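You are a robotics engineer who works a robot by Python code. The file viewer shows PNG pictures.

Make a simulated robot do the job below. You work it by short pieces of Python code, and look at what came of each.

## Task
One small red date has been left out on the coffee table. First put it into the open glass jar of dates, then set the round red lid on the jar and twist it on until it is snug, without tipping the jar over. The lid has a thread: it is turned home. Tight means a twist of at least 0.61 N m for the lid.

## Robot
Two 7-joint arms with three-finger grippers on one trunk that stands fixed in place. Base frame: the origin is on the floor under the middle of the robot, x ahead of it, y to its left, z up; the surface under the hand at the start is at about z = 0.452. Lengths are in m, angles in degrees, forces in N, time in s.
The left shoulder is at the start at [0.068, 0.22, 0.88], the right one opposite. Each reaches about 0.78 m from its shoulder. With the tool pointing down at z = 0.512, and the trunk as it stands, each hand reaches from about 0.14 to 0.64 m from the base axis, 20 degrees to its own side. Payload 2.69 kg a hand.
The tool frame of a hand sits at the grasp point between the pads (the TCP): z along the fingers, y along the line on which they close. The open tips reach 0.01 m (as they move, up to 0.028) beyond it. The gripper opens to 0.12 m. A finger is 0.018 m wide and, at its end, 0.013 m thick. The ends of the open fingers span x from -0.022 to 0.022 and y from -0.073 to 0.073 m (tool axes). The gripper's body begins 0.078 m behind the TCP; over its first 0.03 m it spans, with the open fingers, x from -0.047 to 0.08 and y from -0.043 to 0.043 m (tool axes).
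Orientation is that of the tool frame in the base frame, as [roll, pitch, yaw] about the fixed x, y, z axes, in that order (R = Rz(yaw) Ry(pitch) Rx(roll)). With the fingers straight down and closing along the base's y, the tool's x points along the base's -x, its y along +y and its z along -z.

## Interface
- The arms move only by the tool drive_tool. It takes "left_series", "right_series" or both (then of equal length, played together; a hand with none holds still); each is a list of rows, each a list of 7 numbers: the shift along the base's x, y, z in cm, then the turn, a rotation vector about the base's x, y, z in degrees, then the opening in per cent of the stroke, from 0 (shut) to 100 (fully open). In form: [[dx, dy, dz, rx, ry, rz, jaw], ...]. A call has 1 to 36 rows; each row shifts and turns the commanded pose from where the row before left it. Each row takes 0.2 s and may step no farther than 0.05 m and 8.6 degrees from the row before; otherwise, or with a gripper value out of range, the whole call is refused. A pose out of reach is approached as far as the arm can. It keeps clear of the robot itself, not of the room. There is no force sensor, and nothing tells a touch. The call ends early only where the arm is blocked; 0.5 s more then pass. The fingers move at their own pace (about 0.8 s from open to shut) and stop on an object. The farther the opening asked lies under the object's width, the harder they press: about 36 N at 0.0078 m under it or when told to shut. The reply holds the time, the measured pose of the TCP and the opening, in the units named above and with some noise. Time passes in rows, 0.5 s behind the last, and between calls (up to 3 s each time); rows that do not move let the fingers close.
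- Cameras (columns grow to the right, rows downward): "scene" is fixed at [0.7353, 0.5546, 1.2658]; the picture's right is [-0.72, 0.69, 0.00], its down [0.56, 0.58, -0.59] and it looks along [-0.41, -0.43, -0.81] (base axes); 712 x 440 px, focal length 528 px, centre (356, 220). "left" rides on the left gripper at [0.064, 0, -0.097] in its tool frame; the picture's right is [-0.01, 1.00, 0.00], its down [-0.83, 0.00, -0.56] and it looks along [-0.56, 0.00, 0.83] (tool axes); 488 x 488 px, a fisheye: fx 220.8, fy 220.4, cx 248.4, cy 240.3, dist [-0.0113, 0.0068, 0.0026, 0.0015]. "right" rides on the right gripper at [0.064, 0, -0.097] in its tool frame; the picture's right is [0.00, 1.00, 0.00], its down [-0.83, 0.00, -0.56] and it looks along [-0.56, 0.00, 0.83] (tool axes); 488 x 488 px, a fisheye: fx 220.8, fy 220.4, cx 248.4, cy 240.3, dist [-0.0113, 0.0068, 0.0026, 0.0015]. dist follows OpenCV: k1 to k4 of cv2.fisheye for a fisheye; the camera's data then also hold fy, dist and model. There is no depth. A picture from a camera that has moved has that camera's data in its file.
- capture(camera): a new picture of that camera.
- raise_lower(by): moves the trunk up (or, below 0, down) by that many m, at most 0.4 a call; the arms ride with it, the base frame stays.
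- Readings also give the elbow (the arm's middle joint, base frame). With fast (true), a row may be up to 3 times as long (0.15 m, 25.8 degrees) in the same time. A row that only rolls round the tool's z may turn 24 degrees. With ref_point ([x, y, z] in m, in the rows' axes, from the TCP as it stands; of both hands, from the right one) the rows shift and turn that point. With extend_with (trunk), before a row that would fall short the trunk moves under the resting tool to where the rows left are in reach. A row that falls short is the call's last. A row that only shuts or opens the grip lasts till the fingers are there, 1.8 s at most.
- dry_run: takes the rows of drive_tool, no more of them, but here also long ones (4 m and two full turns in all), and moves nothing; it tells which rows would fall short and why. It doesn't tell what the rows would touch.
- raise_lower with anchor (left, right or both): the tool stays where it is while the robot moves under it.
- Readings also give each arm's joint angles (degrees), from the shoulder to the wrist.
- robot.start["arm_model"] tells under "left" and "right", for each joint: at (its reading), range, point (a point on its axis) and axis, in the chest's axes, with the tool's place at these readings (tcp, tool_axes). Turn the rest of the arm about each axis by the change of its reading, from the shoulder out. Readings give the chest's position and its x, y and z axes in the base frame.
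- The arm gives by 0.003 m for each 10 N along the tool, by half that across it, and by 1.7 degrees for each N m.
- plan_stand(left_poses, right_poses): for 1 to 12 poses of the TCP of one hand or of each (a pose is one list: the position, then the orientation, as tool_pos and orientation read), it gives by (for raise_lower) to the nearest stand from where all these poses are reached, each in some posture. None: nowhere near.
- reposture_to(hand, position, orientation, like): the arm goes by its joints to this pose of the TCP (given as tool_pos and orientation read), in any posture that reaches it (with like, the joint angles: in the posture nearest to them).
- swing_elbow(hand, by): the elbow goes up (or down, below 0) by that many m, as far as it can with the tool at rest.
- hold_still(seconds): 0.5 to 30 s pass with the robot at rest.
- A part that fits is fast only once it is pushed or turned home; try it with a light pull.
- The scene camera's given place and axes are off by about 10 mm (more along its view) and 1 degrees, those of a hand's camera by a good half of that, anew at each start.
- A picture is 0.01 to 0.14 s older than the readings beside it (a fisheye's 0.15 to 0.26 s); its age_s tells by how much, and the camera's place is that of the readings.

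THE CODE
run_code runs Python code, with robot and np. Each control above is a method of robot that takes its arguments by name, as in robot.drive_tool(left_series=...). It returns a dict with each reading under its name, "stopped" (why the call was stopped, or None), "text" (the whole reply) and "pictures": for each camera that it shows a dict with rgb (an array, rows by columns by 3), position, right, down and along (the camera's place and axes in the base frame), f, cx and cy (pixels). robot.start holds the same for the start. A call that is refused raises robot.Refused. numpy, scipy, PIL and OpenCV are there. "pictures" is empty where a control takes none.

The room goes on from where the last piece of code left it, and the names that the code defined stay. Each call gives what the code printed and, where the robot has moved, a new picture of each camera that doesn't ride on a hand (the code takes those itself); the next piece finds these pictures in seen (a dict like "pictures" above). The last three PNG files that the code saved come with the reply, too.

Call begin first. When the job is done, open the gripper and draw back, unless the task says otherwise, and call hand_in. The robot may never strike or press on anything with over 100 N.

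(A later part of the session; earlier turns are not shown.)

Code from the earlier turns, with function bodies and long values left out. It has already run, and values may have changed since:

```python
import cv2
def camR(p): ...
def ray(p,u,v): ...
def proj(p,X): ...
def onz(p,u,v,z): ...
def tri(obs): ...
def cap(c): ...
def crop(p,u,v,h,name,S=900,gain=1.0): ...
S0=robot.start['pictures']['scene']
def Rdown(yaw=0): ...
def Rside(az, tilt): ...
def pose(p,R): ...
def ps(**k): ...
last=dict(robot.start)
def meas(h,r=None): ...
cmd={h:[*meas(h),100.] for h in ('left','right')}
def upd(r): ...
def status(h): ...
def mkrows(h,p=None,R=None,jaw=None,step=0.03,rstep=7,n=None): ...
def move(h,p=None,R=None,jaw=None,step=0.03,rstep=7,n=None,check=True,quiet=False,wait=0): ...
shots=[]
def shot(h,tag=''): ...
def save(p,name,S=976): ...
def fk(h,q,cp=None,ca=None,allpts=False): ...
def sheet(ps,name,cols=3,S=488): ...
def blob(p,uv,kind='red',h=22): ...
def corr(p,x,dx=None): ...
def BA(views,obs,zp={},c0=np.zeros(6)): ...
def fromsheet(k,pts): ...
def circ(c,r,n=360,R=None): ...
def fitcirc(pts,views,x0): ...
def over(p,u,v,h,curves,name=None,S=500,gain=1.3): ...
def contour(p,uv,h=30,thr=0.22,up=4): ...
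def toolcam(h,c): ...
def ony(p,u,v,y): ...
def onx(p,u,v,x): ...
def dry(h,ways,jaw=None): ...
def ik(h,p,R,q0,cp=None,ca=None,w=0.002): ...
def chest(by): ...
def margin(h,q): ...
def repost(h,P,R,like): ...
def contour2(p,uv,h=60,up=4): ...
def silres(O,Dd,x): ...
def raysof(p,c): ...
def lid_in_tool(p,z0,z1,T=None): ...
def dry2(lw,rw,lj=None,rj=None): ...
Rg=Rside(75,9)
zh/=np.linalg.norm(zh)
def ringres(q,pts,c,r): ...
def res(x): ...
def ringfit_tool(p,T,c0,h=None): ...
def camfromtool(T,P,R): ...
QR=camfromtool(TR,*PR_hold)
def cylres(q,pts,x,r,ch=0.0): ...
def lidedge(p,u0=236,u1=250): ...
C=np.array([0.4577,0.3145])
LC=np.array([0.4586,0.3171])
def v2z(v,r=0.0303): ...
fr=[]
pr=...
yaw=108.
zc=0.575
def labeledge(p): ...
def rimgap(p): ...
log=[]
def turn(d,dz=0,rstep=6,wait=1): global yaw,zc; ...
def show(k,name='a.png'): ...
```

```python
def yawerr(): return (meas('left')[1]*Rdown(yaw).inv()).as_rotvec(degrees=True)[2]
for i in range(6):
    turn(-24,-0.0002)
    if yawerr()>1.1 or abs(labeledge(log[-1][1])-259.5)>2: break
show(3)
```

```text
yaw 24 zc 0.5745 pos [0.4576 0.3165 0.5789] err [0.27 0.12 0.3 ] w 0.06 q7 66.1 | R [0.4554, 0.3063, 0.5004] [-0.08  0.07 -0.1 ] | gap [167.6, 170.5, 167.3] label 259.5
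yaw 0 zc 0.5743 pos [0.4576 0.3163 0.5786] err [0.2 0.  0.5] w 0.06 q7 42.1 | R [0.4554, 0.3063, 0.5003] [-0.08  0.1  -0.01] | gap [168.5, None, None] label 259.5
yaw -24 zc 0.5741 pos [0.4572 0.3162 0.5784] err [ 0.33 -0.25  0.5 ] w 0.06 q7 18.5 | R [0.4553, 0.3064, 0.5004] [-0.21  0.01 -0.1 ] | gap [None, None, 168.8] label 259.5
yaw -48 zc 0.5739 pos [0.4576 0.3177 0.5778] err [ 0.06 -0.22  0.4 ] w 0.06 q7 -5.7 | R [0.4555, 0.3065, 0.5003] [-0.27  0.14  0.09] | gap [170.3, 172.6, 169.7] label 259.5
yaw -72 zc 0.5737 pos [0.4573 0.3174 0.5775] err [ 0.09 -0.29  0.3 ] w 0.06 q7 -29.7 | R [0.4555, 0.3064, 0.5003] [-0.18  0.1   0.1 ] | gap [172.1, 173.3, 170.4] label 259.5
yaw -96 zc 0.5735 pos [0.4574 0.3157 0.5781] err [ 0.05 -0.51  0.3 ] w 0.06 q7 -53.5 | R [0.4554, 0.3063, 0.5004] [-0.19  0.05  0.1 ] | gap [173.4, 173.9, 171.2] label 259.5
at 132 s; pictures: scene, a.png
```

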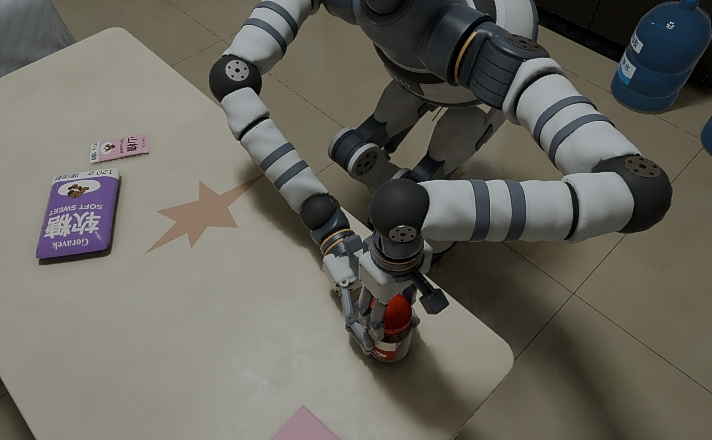

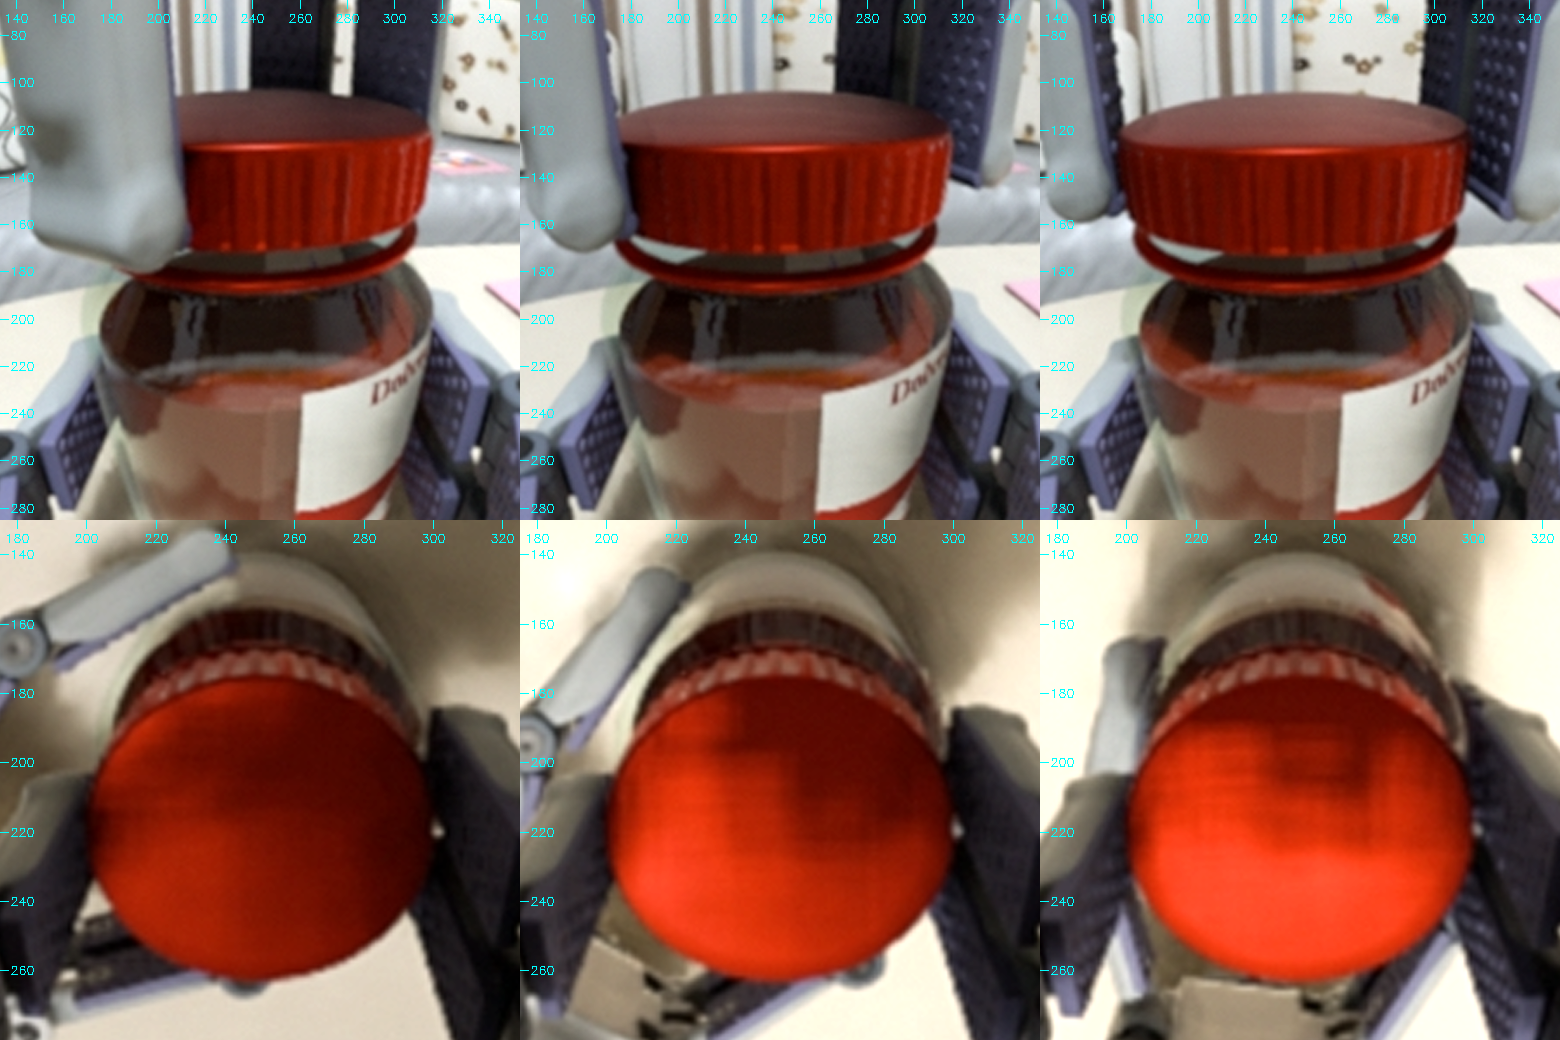

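```python
for i in range(9):
    turn(-12,-0.0001)
    if yawerr()>1.0 or abs(labeledge(log[-1][1])-259.5)>1.5: break
show(3)
```

```text
yaw -108 zc 0.5734 pos [0.4576 0.316  0.5779] err [-0.03 -0.41  0.2 ] w 0.06 q7 -65.8 | R [0.4556, 0.3064, 0.5003] [-0.36  0.18 -0.11] | gap [173.6, 174.5, 171.5] label 259.5
yaw -120 zc 0.5733 pos [0.4576 0.316  0.5778] err [-0.01 -0.22  0.3 ] w 0.06 q7 -77.7 | R [0.4556, 0.3064, 0.5003] [-0.15  0.21  0.09] | gap [174.0, 174.7, 171.7] label 259.5
yaw -132 zc 0.5732 pos [0.4569 0.3175 0.5773] err [-0.2  -0.22  0.5 ] w 0.06 q7 -89.8 | R [0.4557, 0.3066, 0.5003] [-0.25  0.22  0.09] | gap [174.7, 174.9, 172.1] label 259.5
yaw -144 zc 0.5731 pos [0.4573 0.3176 0.5773] err [-0.04 -0.28  1.2 ] w 0.06 q7 -101.1 | R [0.4559, 0.3086, 0.5014] [-0.13  0.28 -0.72] | gap [174.9, 175.5, 171.9] label 259.5
at 136 s; pictures: scene, a.png
```

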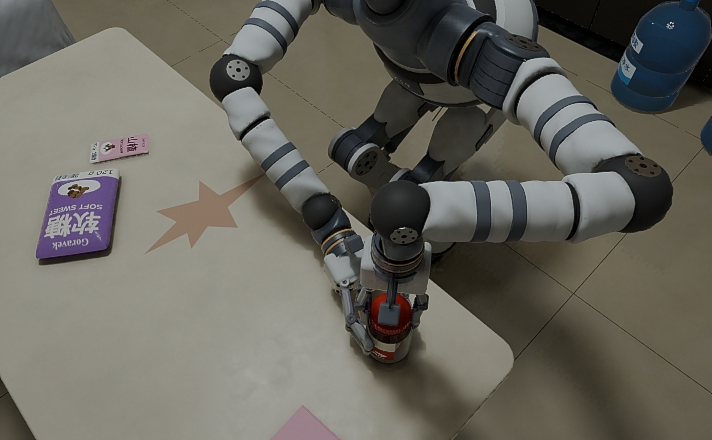

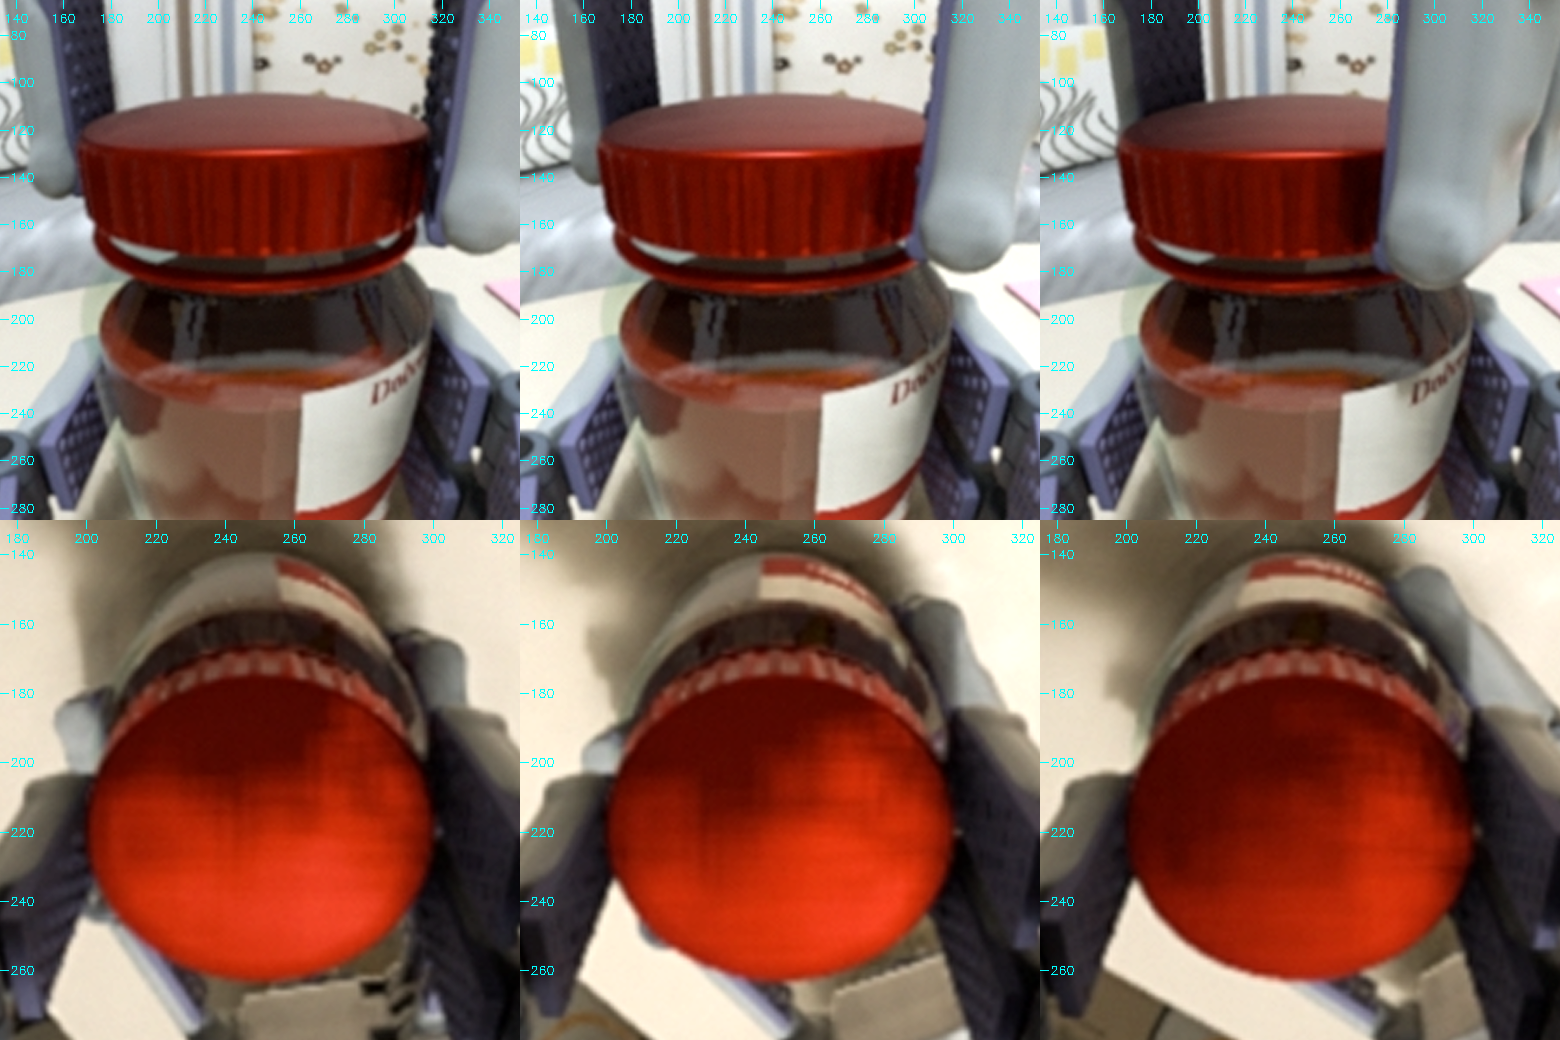

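```python
for i in range(4):
    turn(-3,0,rstep=1.5,wait=2)
    if yawerr()>1.85 or abs(labeledge(log[-1][1])-259.5)>1.5: break
show(3)
```

```text
yaw -147 zc 0.5731 pos [0.4574 0.3176 0.5772] err [-0.11 -0.19  1.2 ] w 0.06 q7 -104.0 | R [0.456, 0.3086, 0.5014] [-0.03  0.24 -1.02] | gap [175.0, 175.6, None] label 259.5
yaw -150 zc 0.5731 pos [0.4586 0.3179 0.5777] err [-0.07 -0.27  1.4 ] w 0.06 q7 -106.8 | R [0.4561, 0.3086, 0.5014] [-0.03  0.24 -1.02] | gap [175.1, 175.4, None] label 259.5
yaw -153 zc 0.5731 pos [0.4589 0.3177 0.5778] err [ 0.09 -0.18  2.  ] w 0.06 q7 -109.2 | R [0.4564, 0.3085, 0.5014] [-0.    0.35 -1.33] | gap [175.2, 175.1, None] label 259.5
at 138 s; pictures: scene, a.png
```

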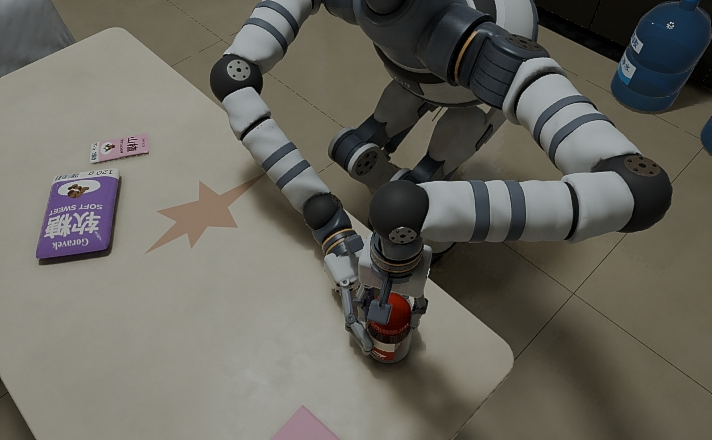

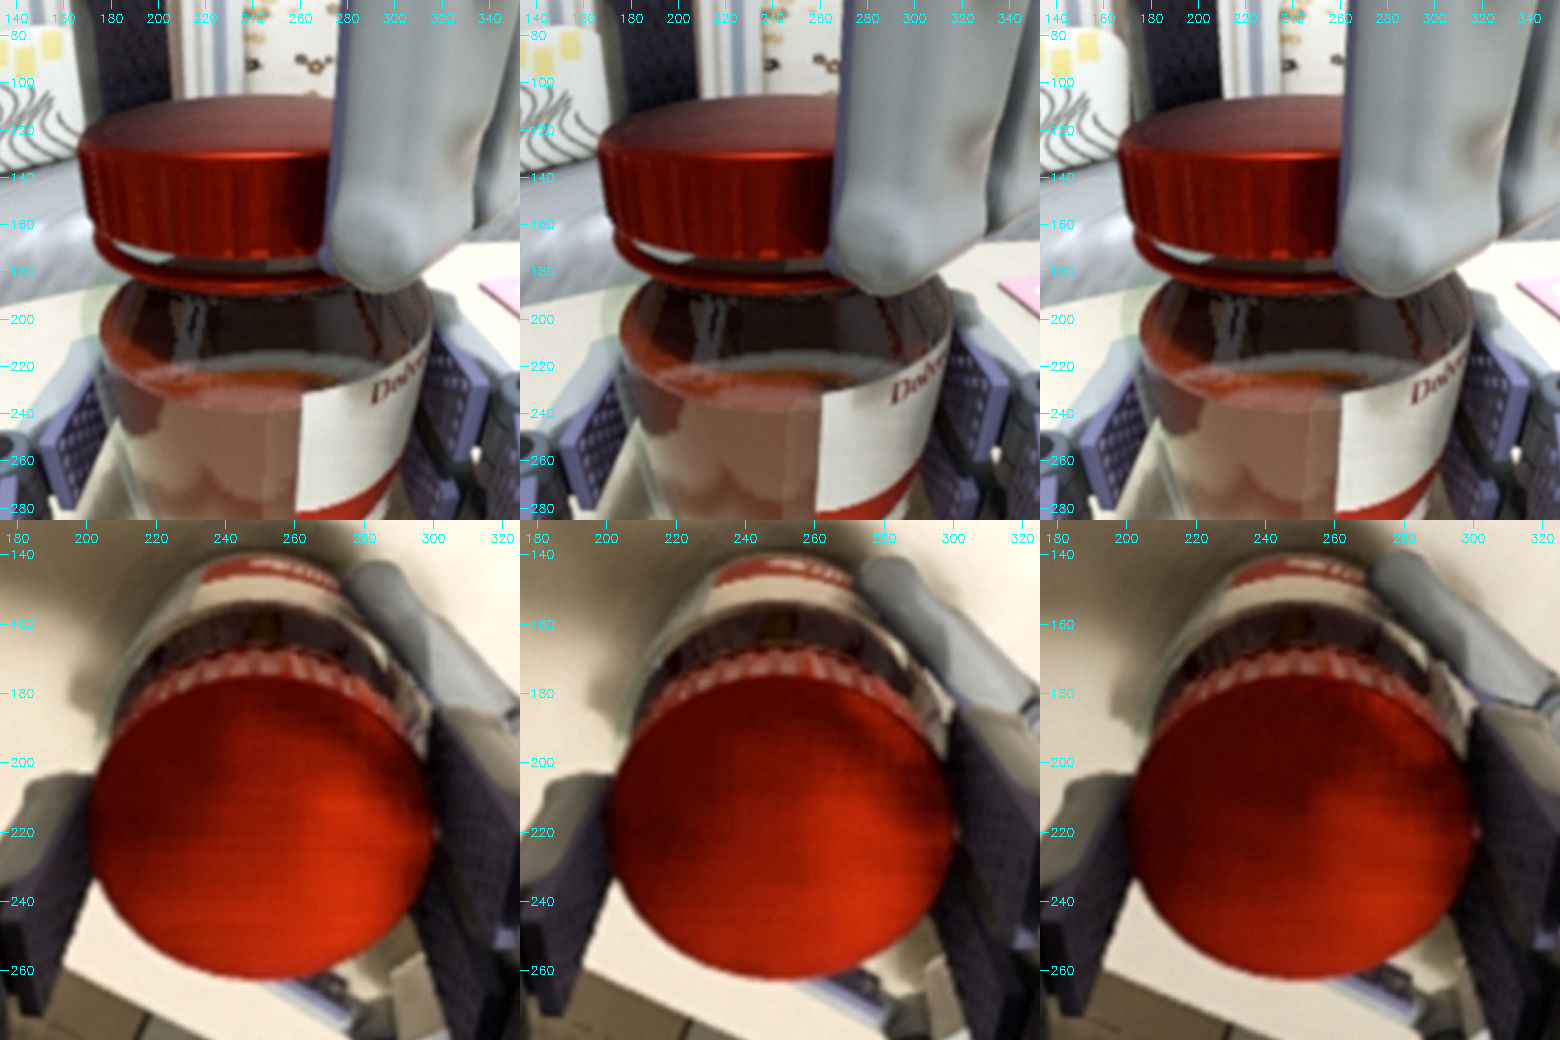

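```python
def bgyaw(p,p0):
    a=cv2.cvtColor(p0['rgb'],cv2.COLOR_RGB2GRAY);b=cv2.cvtColor(p['rgb'],cv2.COLOR_RGB2GRAY)
    m=np.zeros_like(a);m[70:200,20:130]=255
    pts=cv2.goodFeaturesToTrack(a,60,0.03,5,mask=m)
    a2=cv2.createCLAHE(2,(4,4)).apply(a);b2=cv2.createCLAHE(2,(4,4)).apply(b)
    q,st,er=cv2.calcOpticalFlowPyrLK(a2,b2,pts,None,winSize=(15,15),maxLevel=2)
    d=[]
    for x,y,s_ in zip(pts[:,0],q[:,0],st[:,0]):
        if s_:
            r0=ray(QR,*x)[1];r1=ray(QR,*y)[1]; d.append(np.degrees(np.arctan2(r0[1],r0[0])-np.arctan2(r1[1],r1[0])))
    return round(float(np.median(d)),2)
p0=[q for q in shots if q['tag']=='hover' and q['hand']=='right'][1]
print([(y,bgyaw(a,p0)) for y,a,b in log])
turn(-3,0,rstep=1.5,wait=4)
print(bgyaw(log[-1][1],p0))
r=upd(robot.hold_still(seconds=1.0));status('left');status('right');print(bgyaw(shot('right'),p0))
```

```text
[(90.0, -0.15), (72.0, -0.22), (48.0, -0.12), (24.0, -0.15), (0.0, -0.17), (-24.0, -0.11), (-48.0, -0.08), (-72.0, -0.2), (-96.0, -0.22), (-108.0, -0.2), (-120.0, -0.19), (-132.0, -0.17), (-144.0, -0.92), (-147.0, -1.11), (-150.0, -1.29), (-153.0, -1.52)]
yaw -156 zc 0.5731 pos [0.4589 0.3158 0.5763] err [-0.05 -0.13  1.6 ] w 0.06 q7 -112.2 | R [0.4564, 0.3083, 0.5014] [-0.01  0.3  -1.52] | gap [175.5, 175.8, None] label 259.5
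-1.75
left pos [0.4589 0.3158 0.5763] ori [179.9, -0.1, 25.6] w 0.06 err mm [1.2 1.3 3.2] deg [-0.05 -0.13  1.6 ] q [152.6, 66.1, 79.3, 108.5, -80.7, -93.9, -112.3]
right pos [0.4564 0.3082 0.5014] ori [-178.2, -80.9, 71.7] w 0.0709 err mm [-0.7 -2.5 -2.2] deg [-0.01  0.3  -1.52] q [123.8, -12.2, 59.5, 76.7, 130.9, -27.2, -37.6]
-1.71
at 141 s; pictures: scene
```

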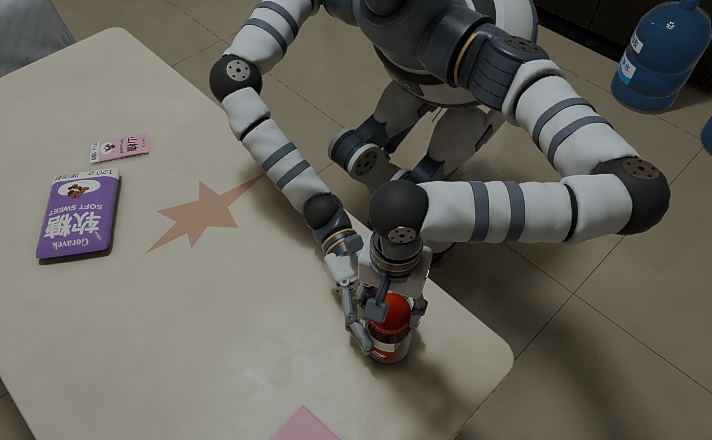

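```python
turn(2,0.002,rstep=2,wait=1)
g0=rimgap(log[-1][1])
move('left',jaw=62,n=1,wait=2)
pr=shot('right','rel');print(rimgap(pr),bgyaw(pr,p0),labeledge(pr))
move('left',[*C,0.63],step=0.012)
move('left',[0.47,0.42,0.65],Rdown(-100),jaw=80,step=0.025)
pr=shot('right','rel');print(rimgap(pr),bgyaw(pr,p0),labeledge(pr))
crop(pr,243,185,120,'a.png',gain=1.4);
```

```text
yaw -154 zc 0.5751 pos [0.4587 0.3163 0.5764] err [ 0.04 -0.31  0.8 ] w 0.06 q7 -111.0 | R [0.4561, 0.3081, 0.5014] [ 0.04  0.15 -0.61] | gap [175.8, 175.7, None] label 259.5
left pos [0.4597 0.3146 0.5778] ori [179.7, 0.2, 26.2] w 0.0739 err mm [2.  0.1 2.7] deg [-0.36  0.05  0.2 ] q [152.8, 66.0, 79.3, 108.3, -80.2, -94.0, -111.8]
[175.8, 175.8, 171.6] -0.14 259.5
left pos [0.4562 0.3168 0.6339] ori [179.7, 0.2, 26.2] w 0.0739 err mm [-1.5  2.3  3.9] deg [-0.36  0.05  0.2 ] q [158.3, 64.4, 80.3, 105.1, -75.8, -99.7, -112.6]
left pos [0.4688 0.4215 0.6531] ori [179.9, 0.5, 80.4] w 0.0961 err mm [-1.2  1.5  3.1] deg [-0.51 -0.01  0.4 ] q [162.2, 69.2, 77.7, 88.4, -79.6, -105.3, -80.2]
[175.6, 175.8, 173.0] -0.16 259.5
at 146 s; pictures: scene, a.png
```

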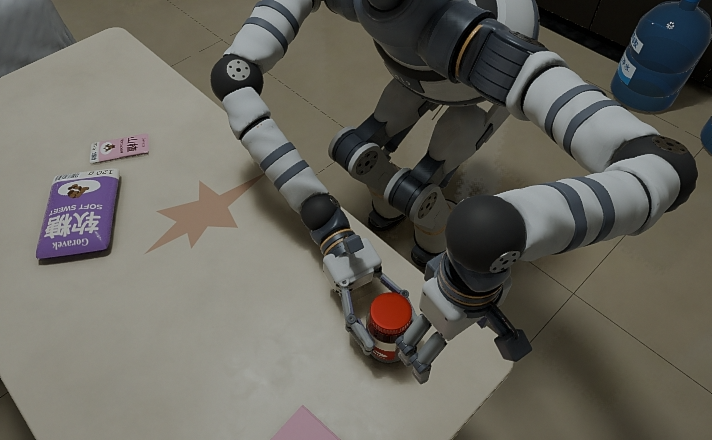

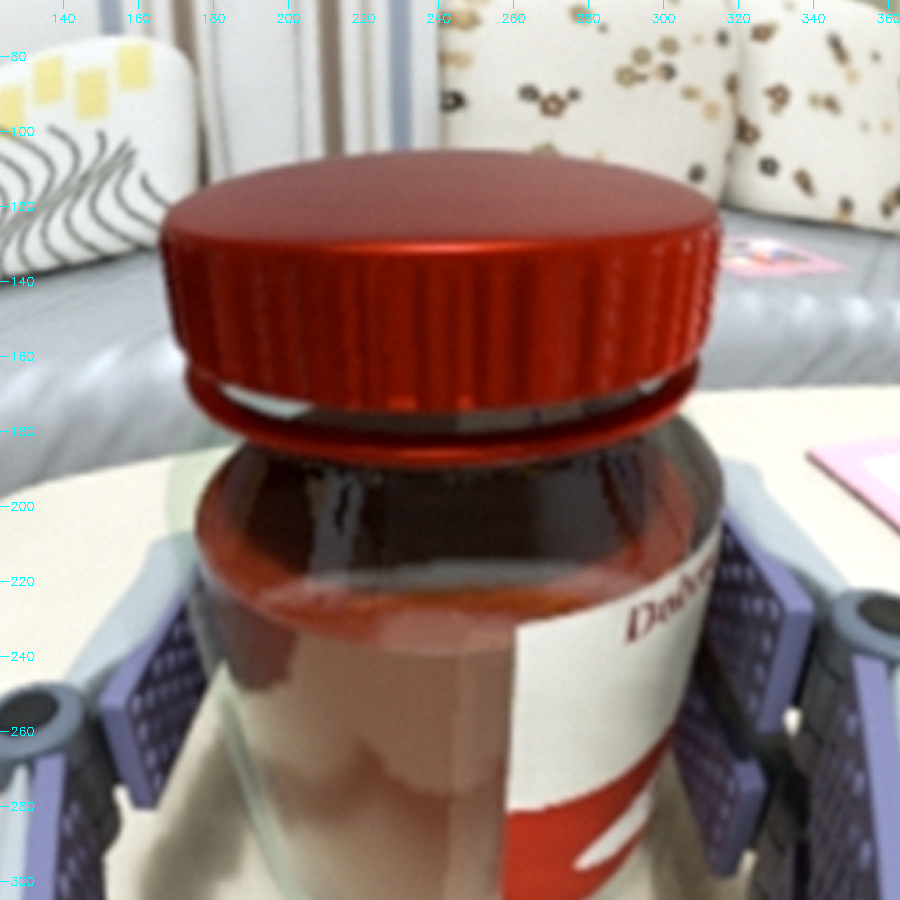

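```python
move('right',jaw=65,n=1,wait=1)
move('right',jaw=100,n=1,wait=1)
move('right',cmd['right'][0]-zh*0.08+[0,0,0.012],step=0.015)
pr=shot('right','end')
move('right',[0.42,0.10,0.62],Rside(75,20),step=0.025)
move('left',[0.44,0.48,0.68],Rdown(-30),jaw=100,step=0.025,wait=2)
pl=shot('left','end');pr2=shot('right','end')
save(pl,'a.png');save(pr2,'b.png')
sc=cap('scene')
sheet([crop(S0,390,345,60,None,S=560,gain=1.6),crop(sc,390,345,60,None,S=560,gain=1.6),crop(pr,245,160,85,None,S=560,gain=1.3)],'c.png',S=560)
```

```text
right pos [0.4553 0.3076 0.5014] ori [179.9, -81.0, 75.1] w 0.0776 err mm [-1.8 -3.1 -2.2] deg [-0.   -0.02  0.  ] q [121.0, -11.6, 60.6, 74.4, 124.1, -24.4, -34.0]
right pos [0.4552 0.3076 0.5014] ori [179.9, -81.0, 75.1] w 0.1199 err mm [-1.9 -3.1 -2.2] deg [-0.   -0.02  0.  ] q [121.0, -11.6, 60.6, 74.4, 124.1, -24.4, -34.0]
right pos [0.4353 0.2291 0.5148] ori [179.7, -80.9, 75.2] w 0.1199 err mm [-1.1 -4.3 -0.8] deg [-0.11 -0.02 -0.1 ] q [128.1, 1.5, 56.2, 97.3, 130.0, -33.3, -41.2]
right pos [0.4182 0.0989 0.6184] ori [179.3, -70.2, 75.5] w 0.1199 err mm [-1.8 -1.1 -1.6] deg [ 0.13 -0.28 -0.16] q [160.5, 24.7, 50.7, 129.4, 146.9, -23.6, -43.4]
left pos [0.4386 0.483  0.6825] ori [-179.9, 0.1, 150.2] w 0.12 err mm [-1.4  3.   2.5] deg [-0.14 -0.04  0.2 ] q [165.3, 74.3, 82.2, 82.4, -84.2, -114.2, -21.2]
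at 155 s; pictures: scene, a.png, b.png, c.png
```

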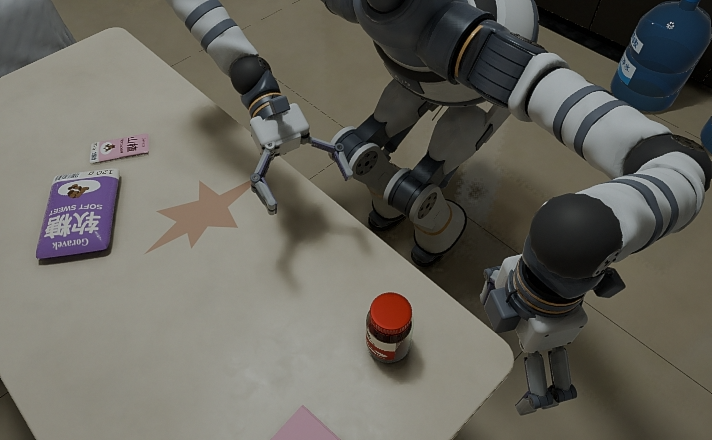

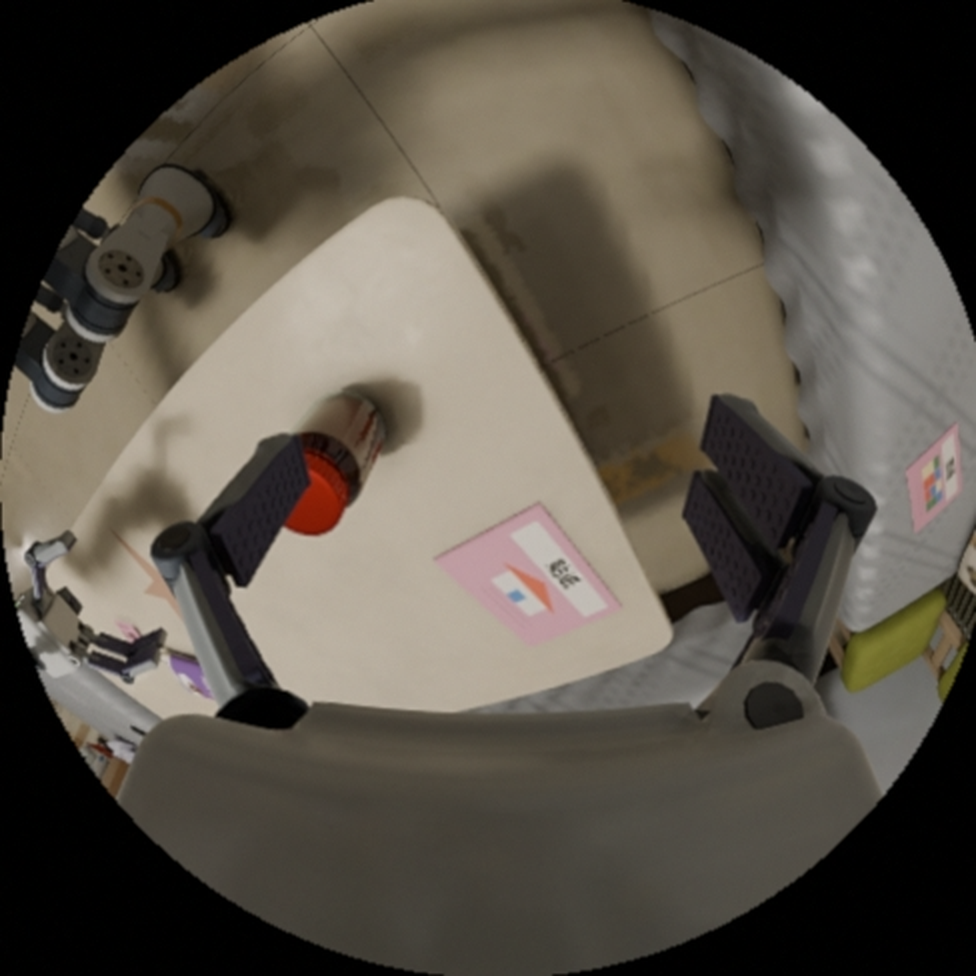

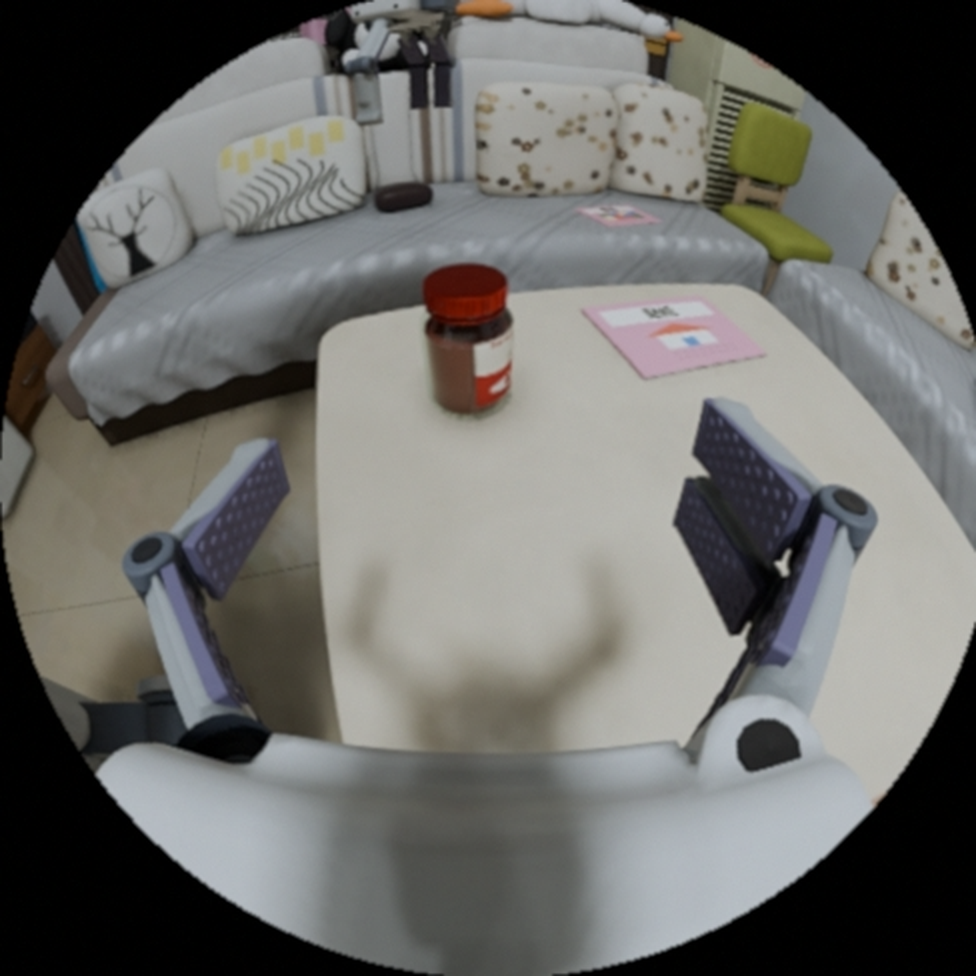

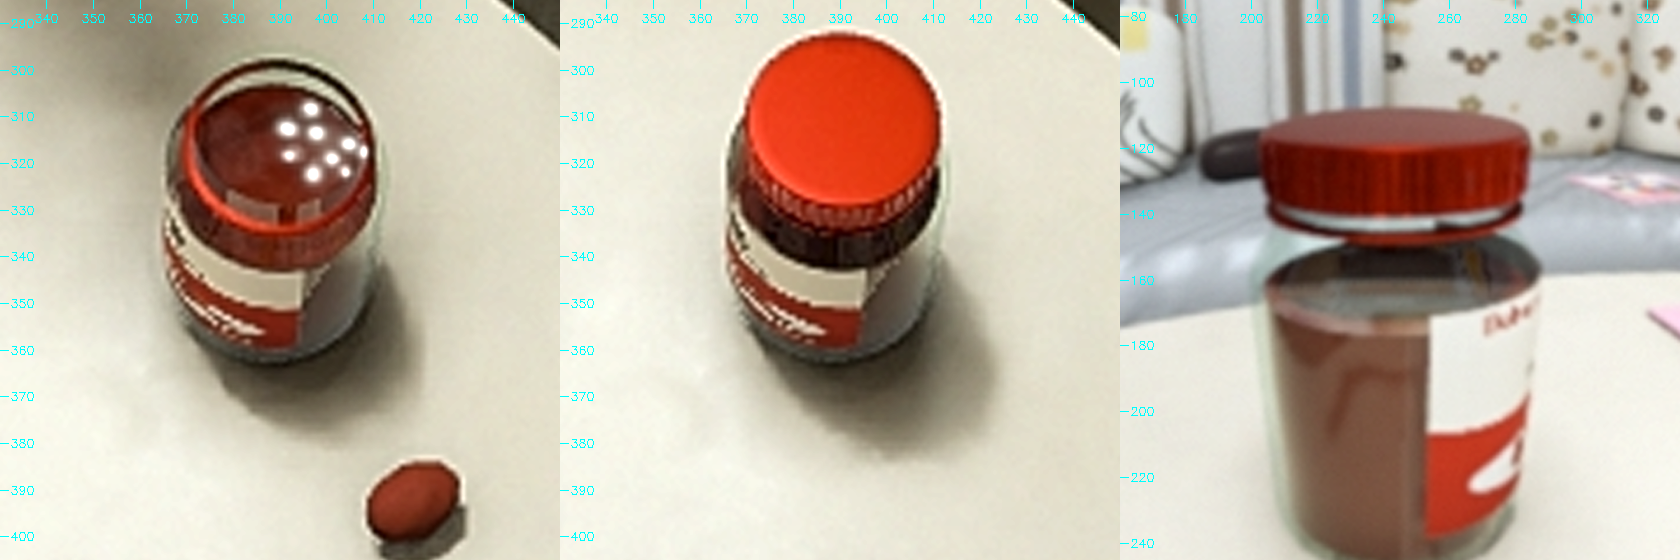

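Request:
hand_in()

```text
Handed in.
```

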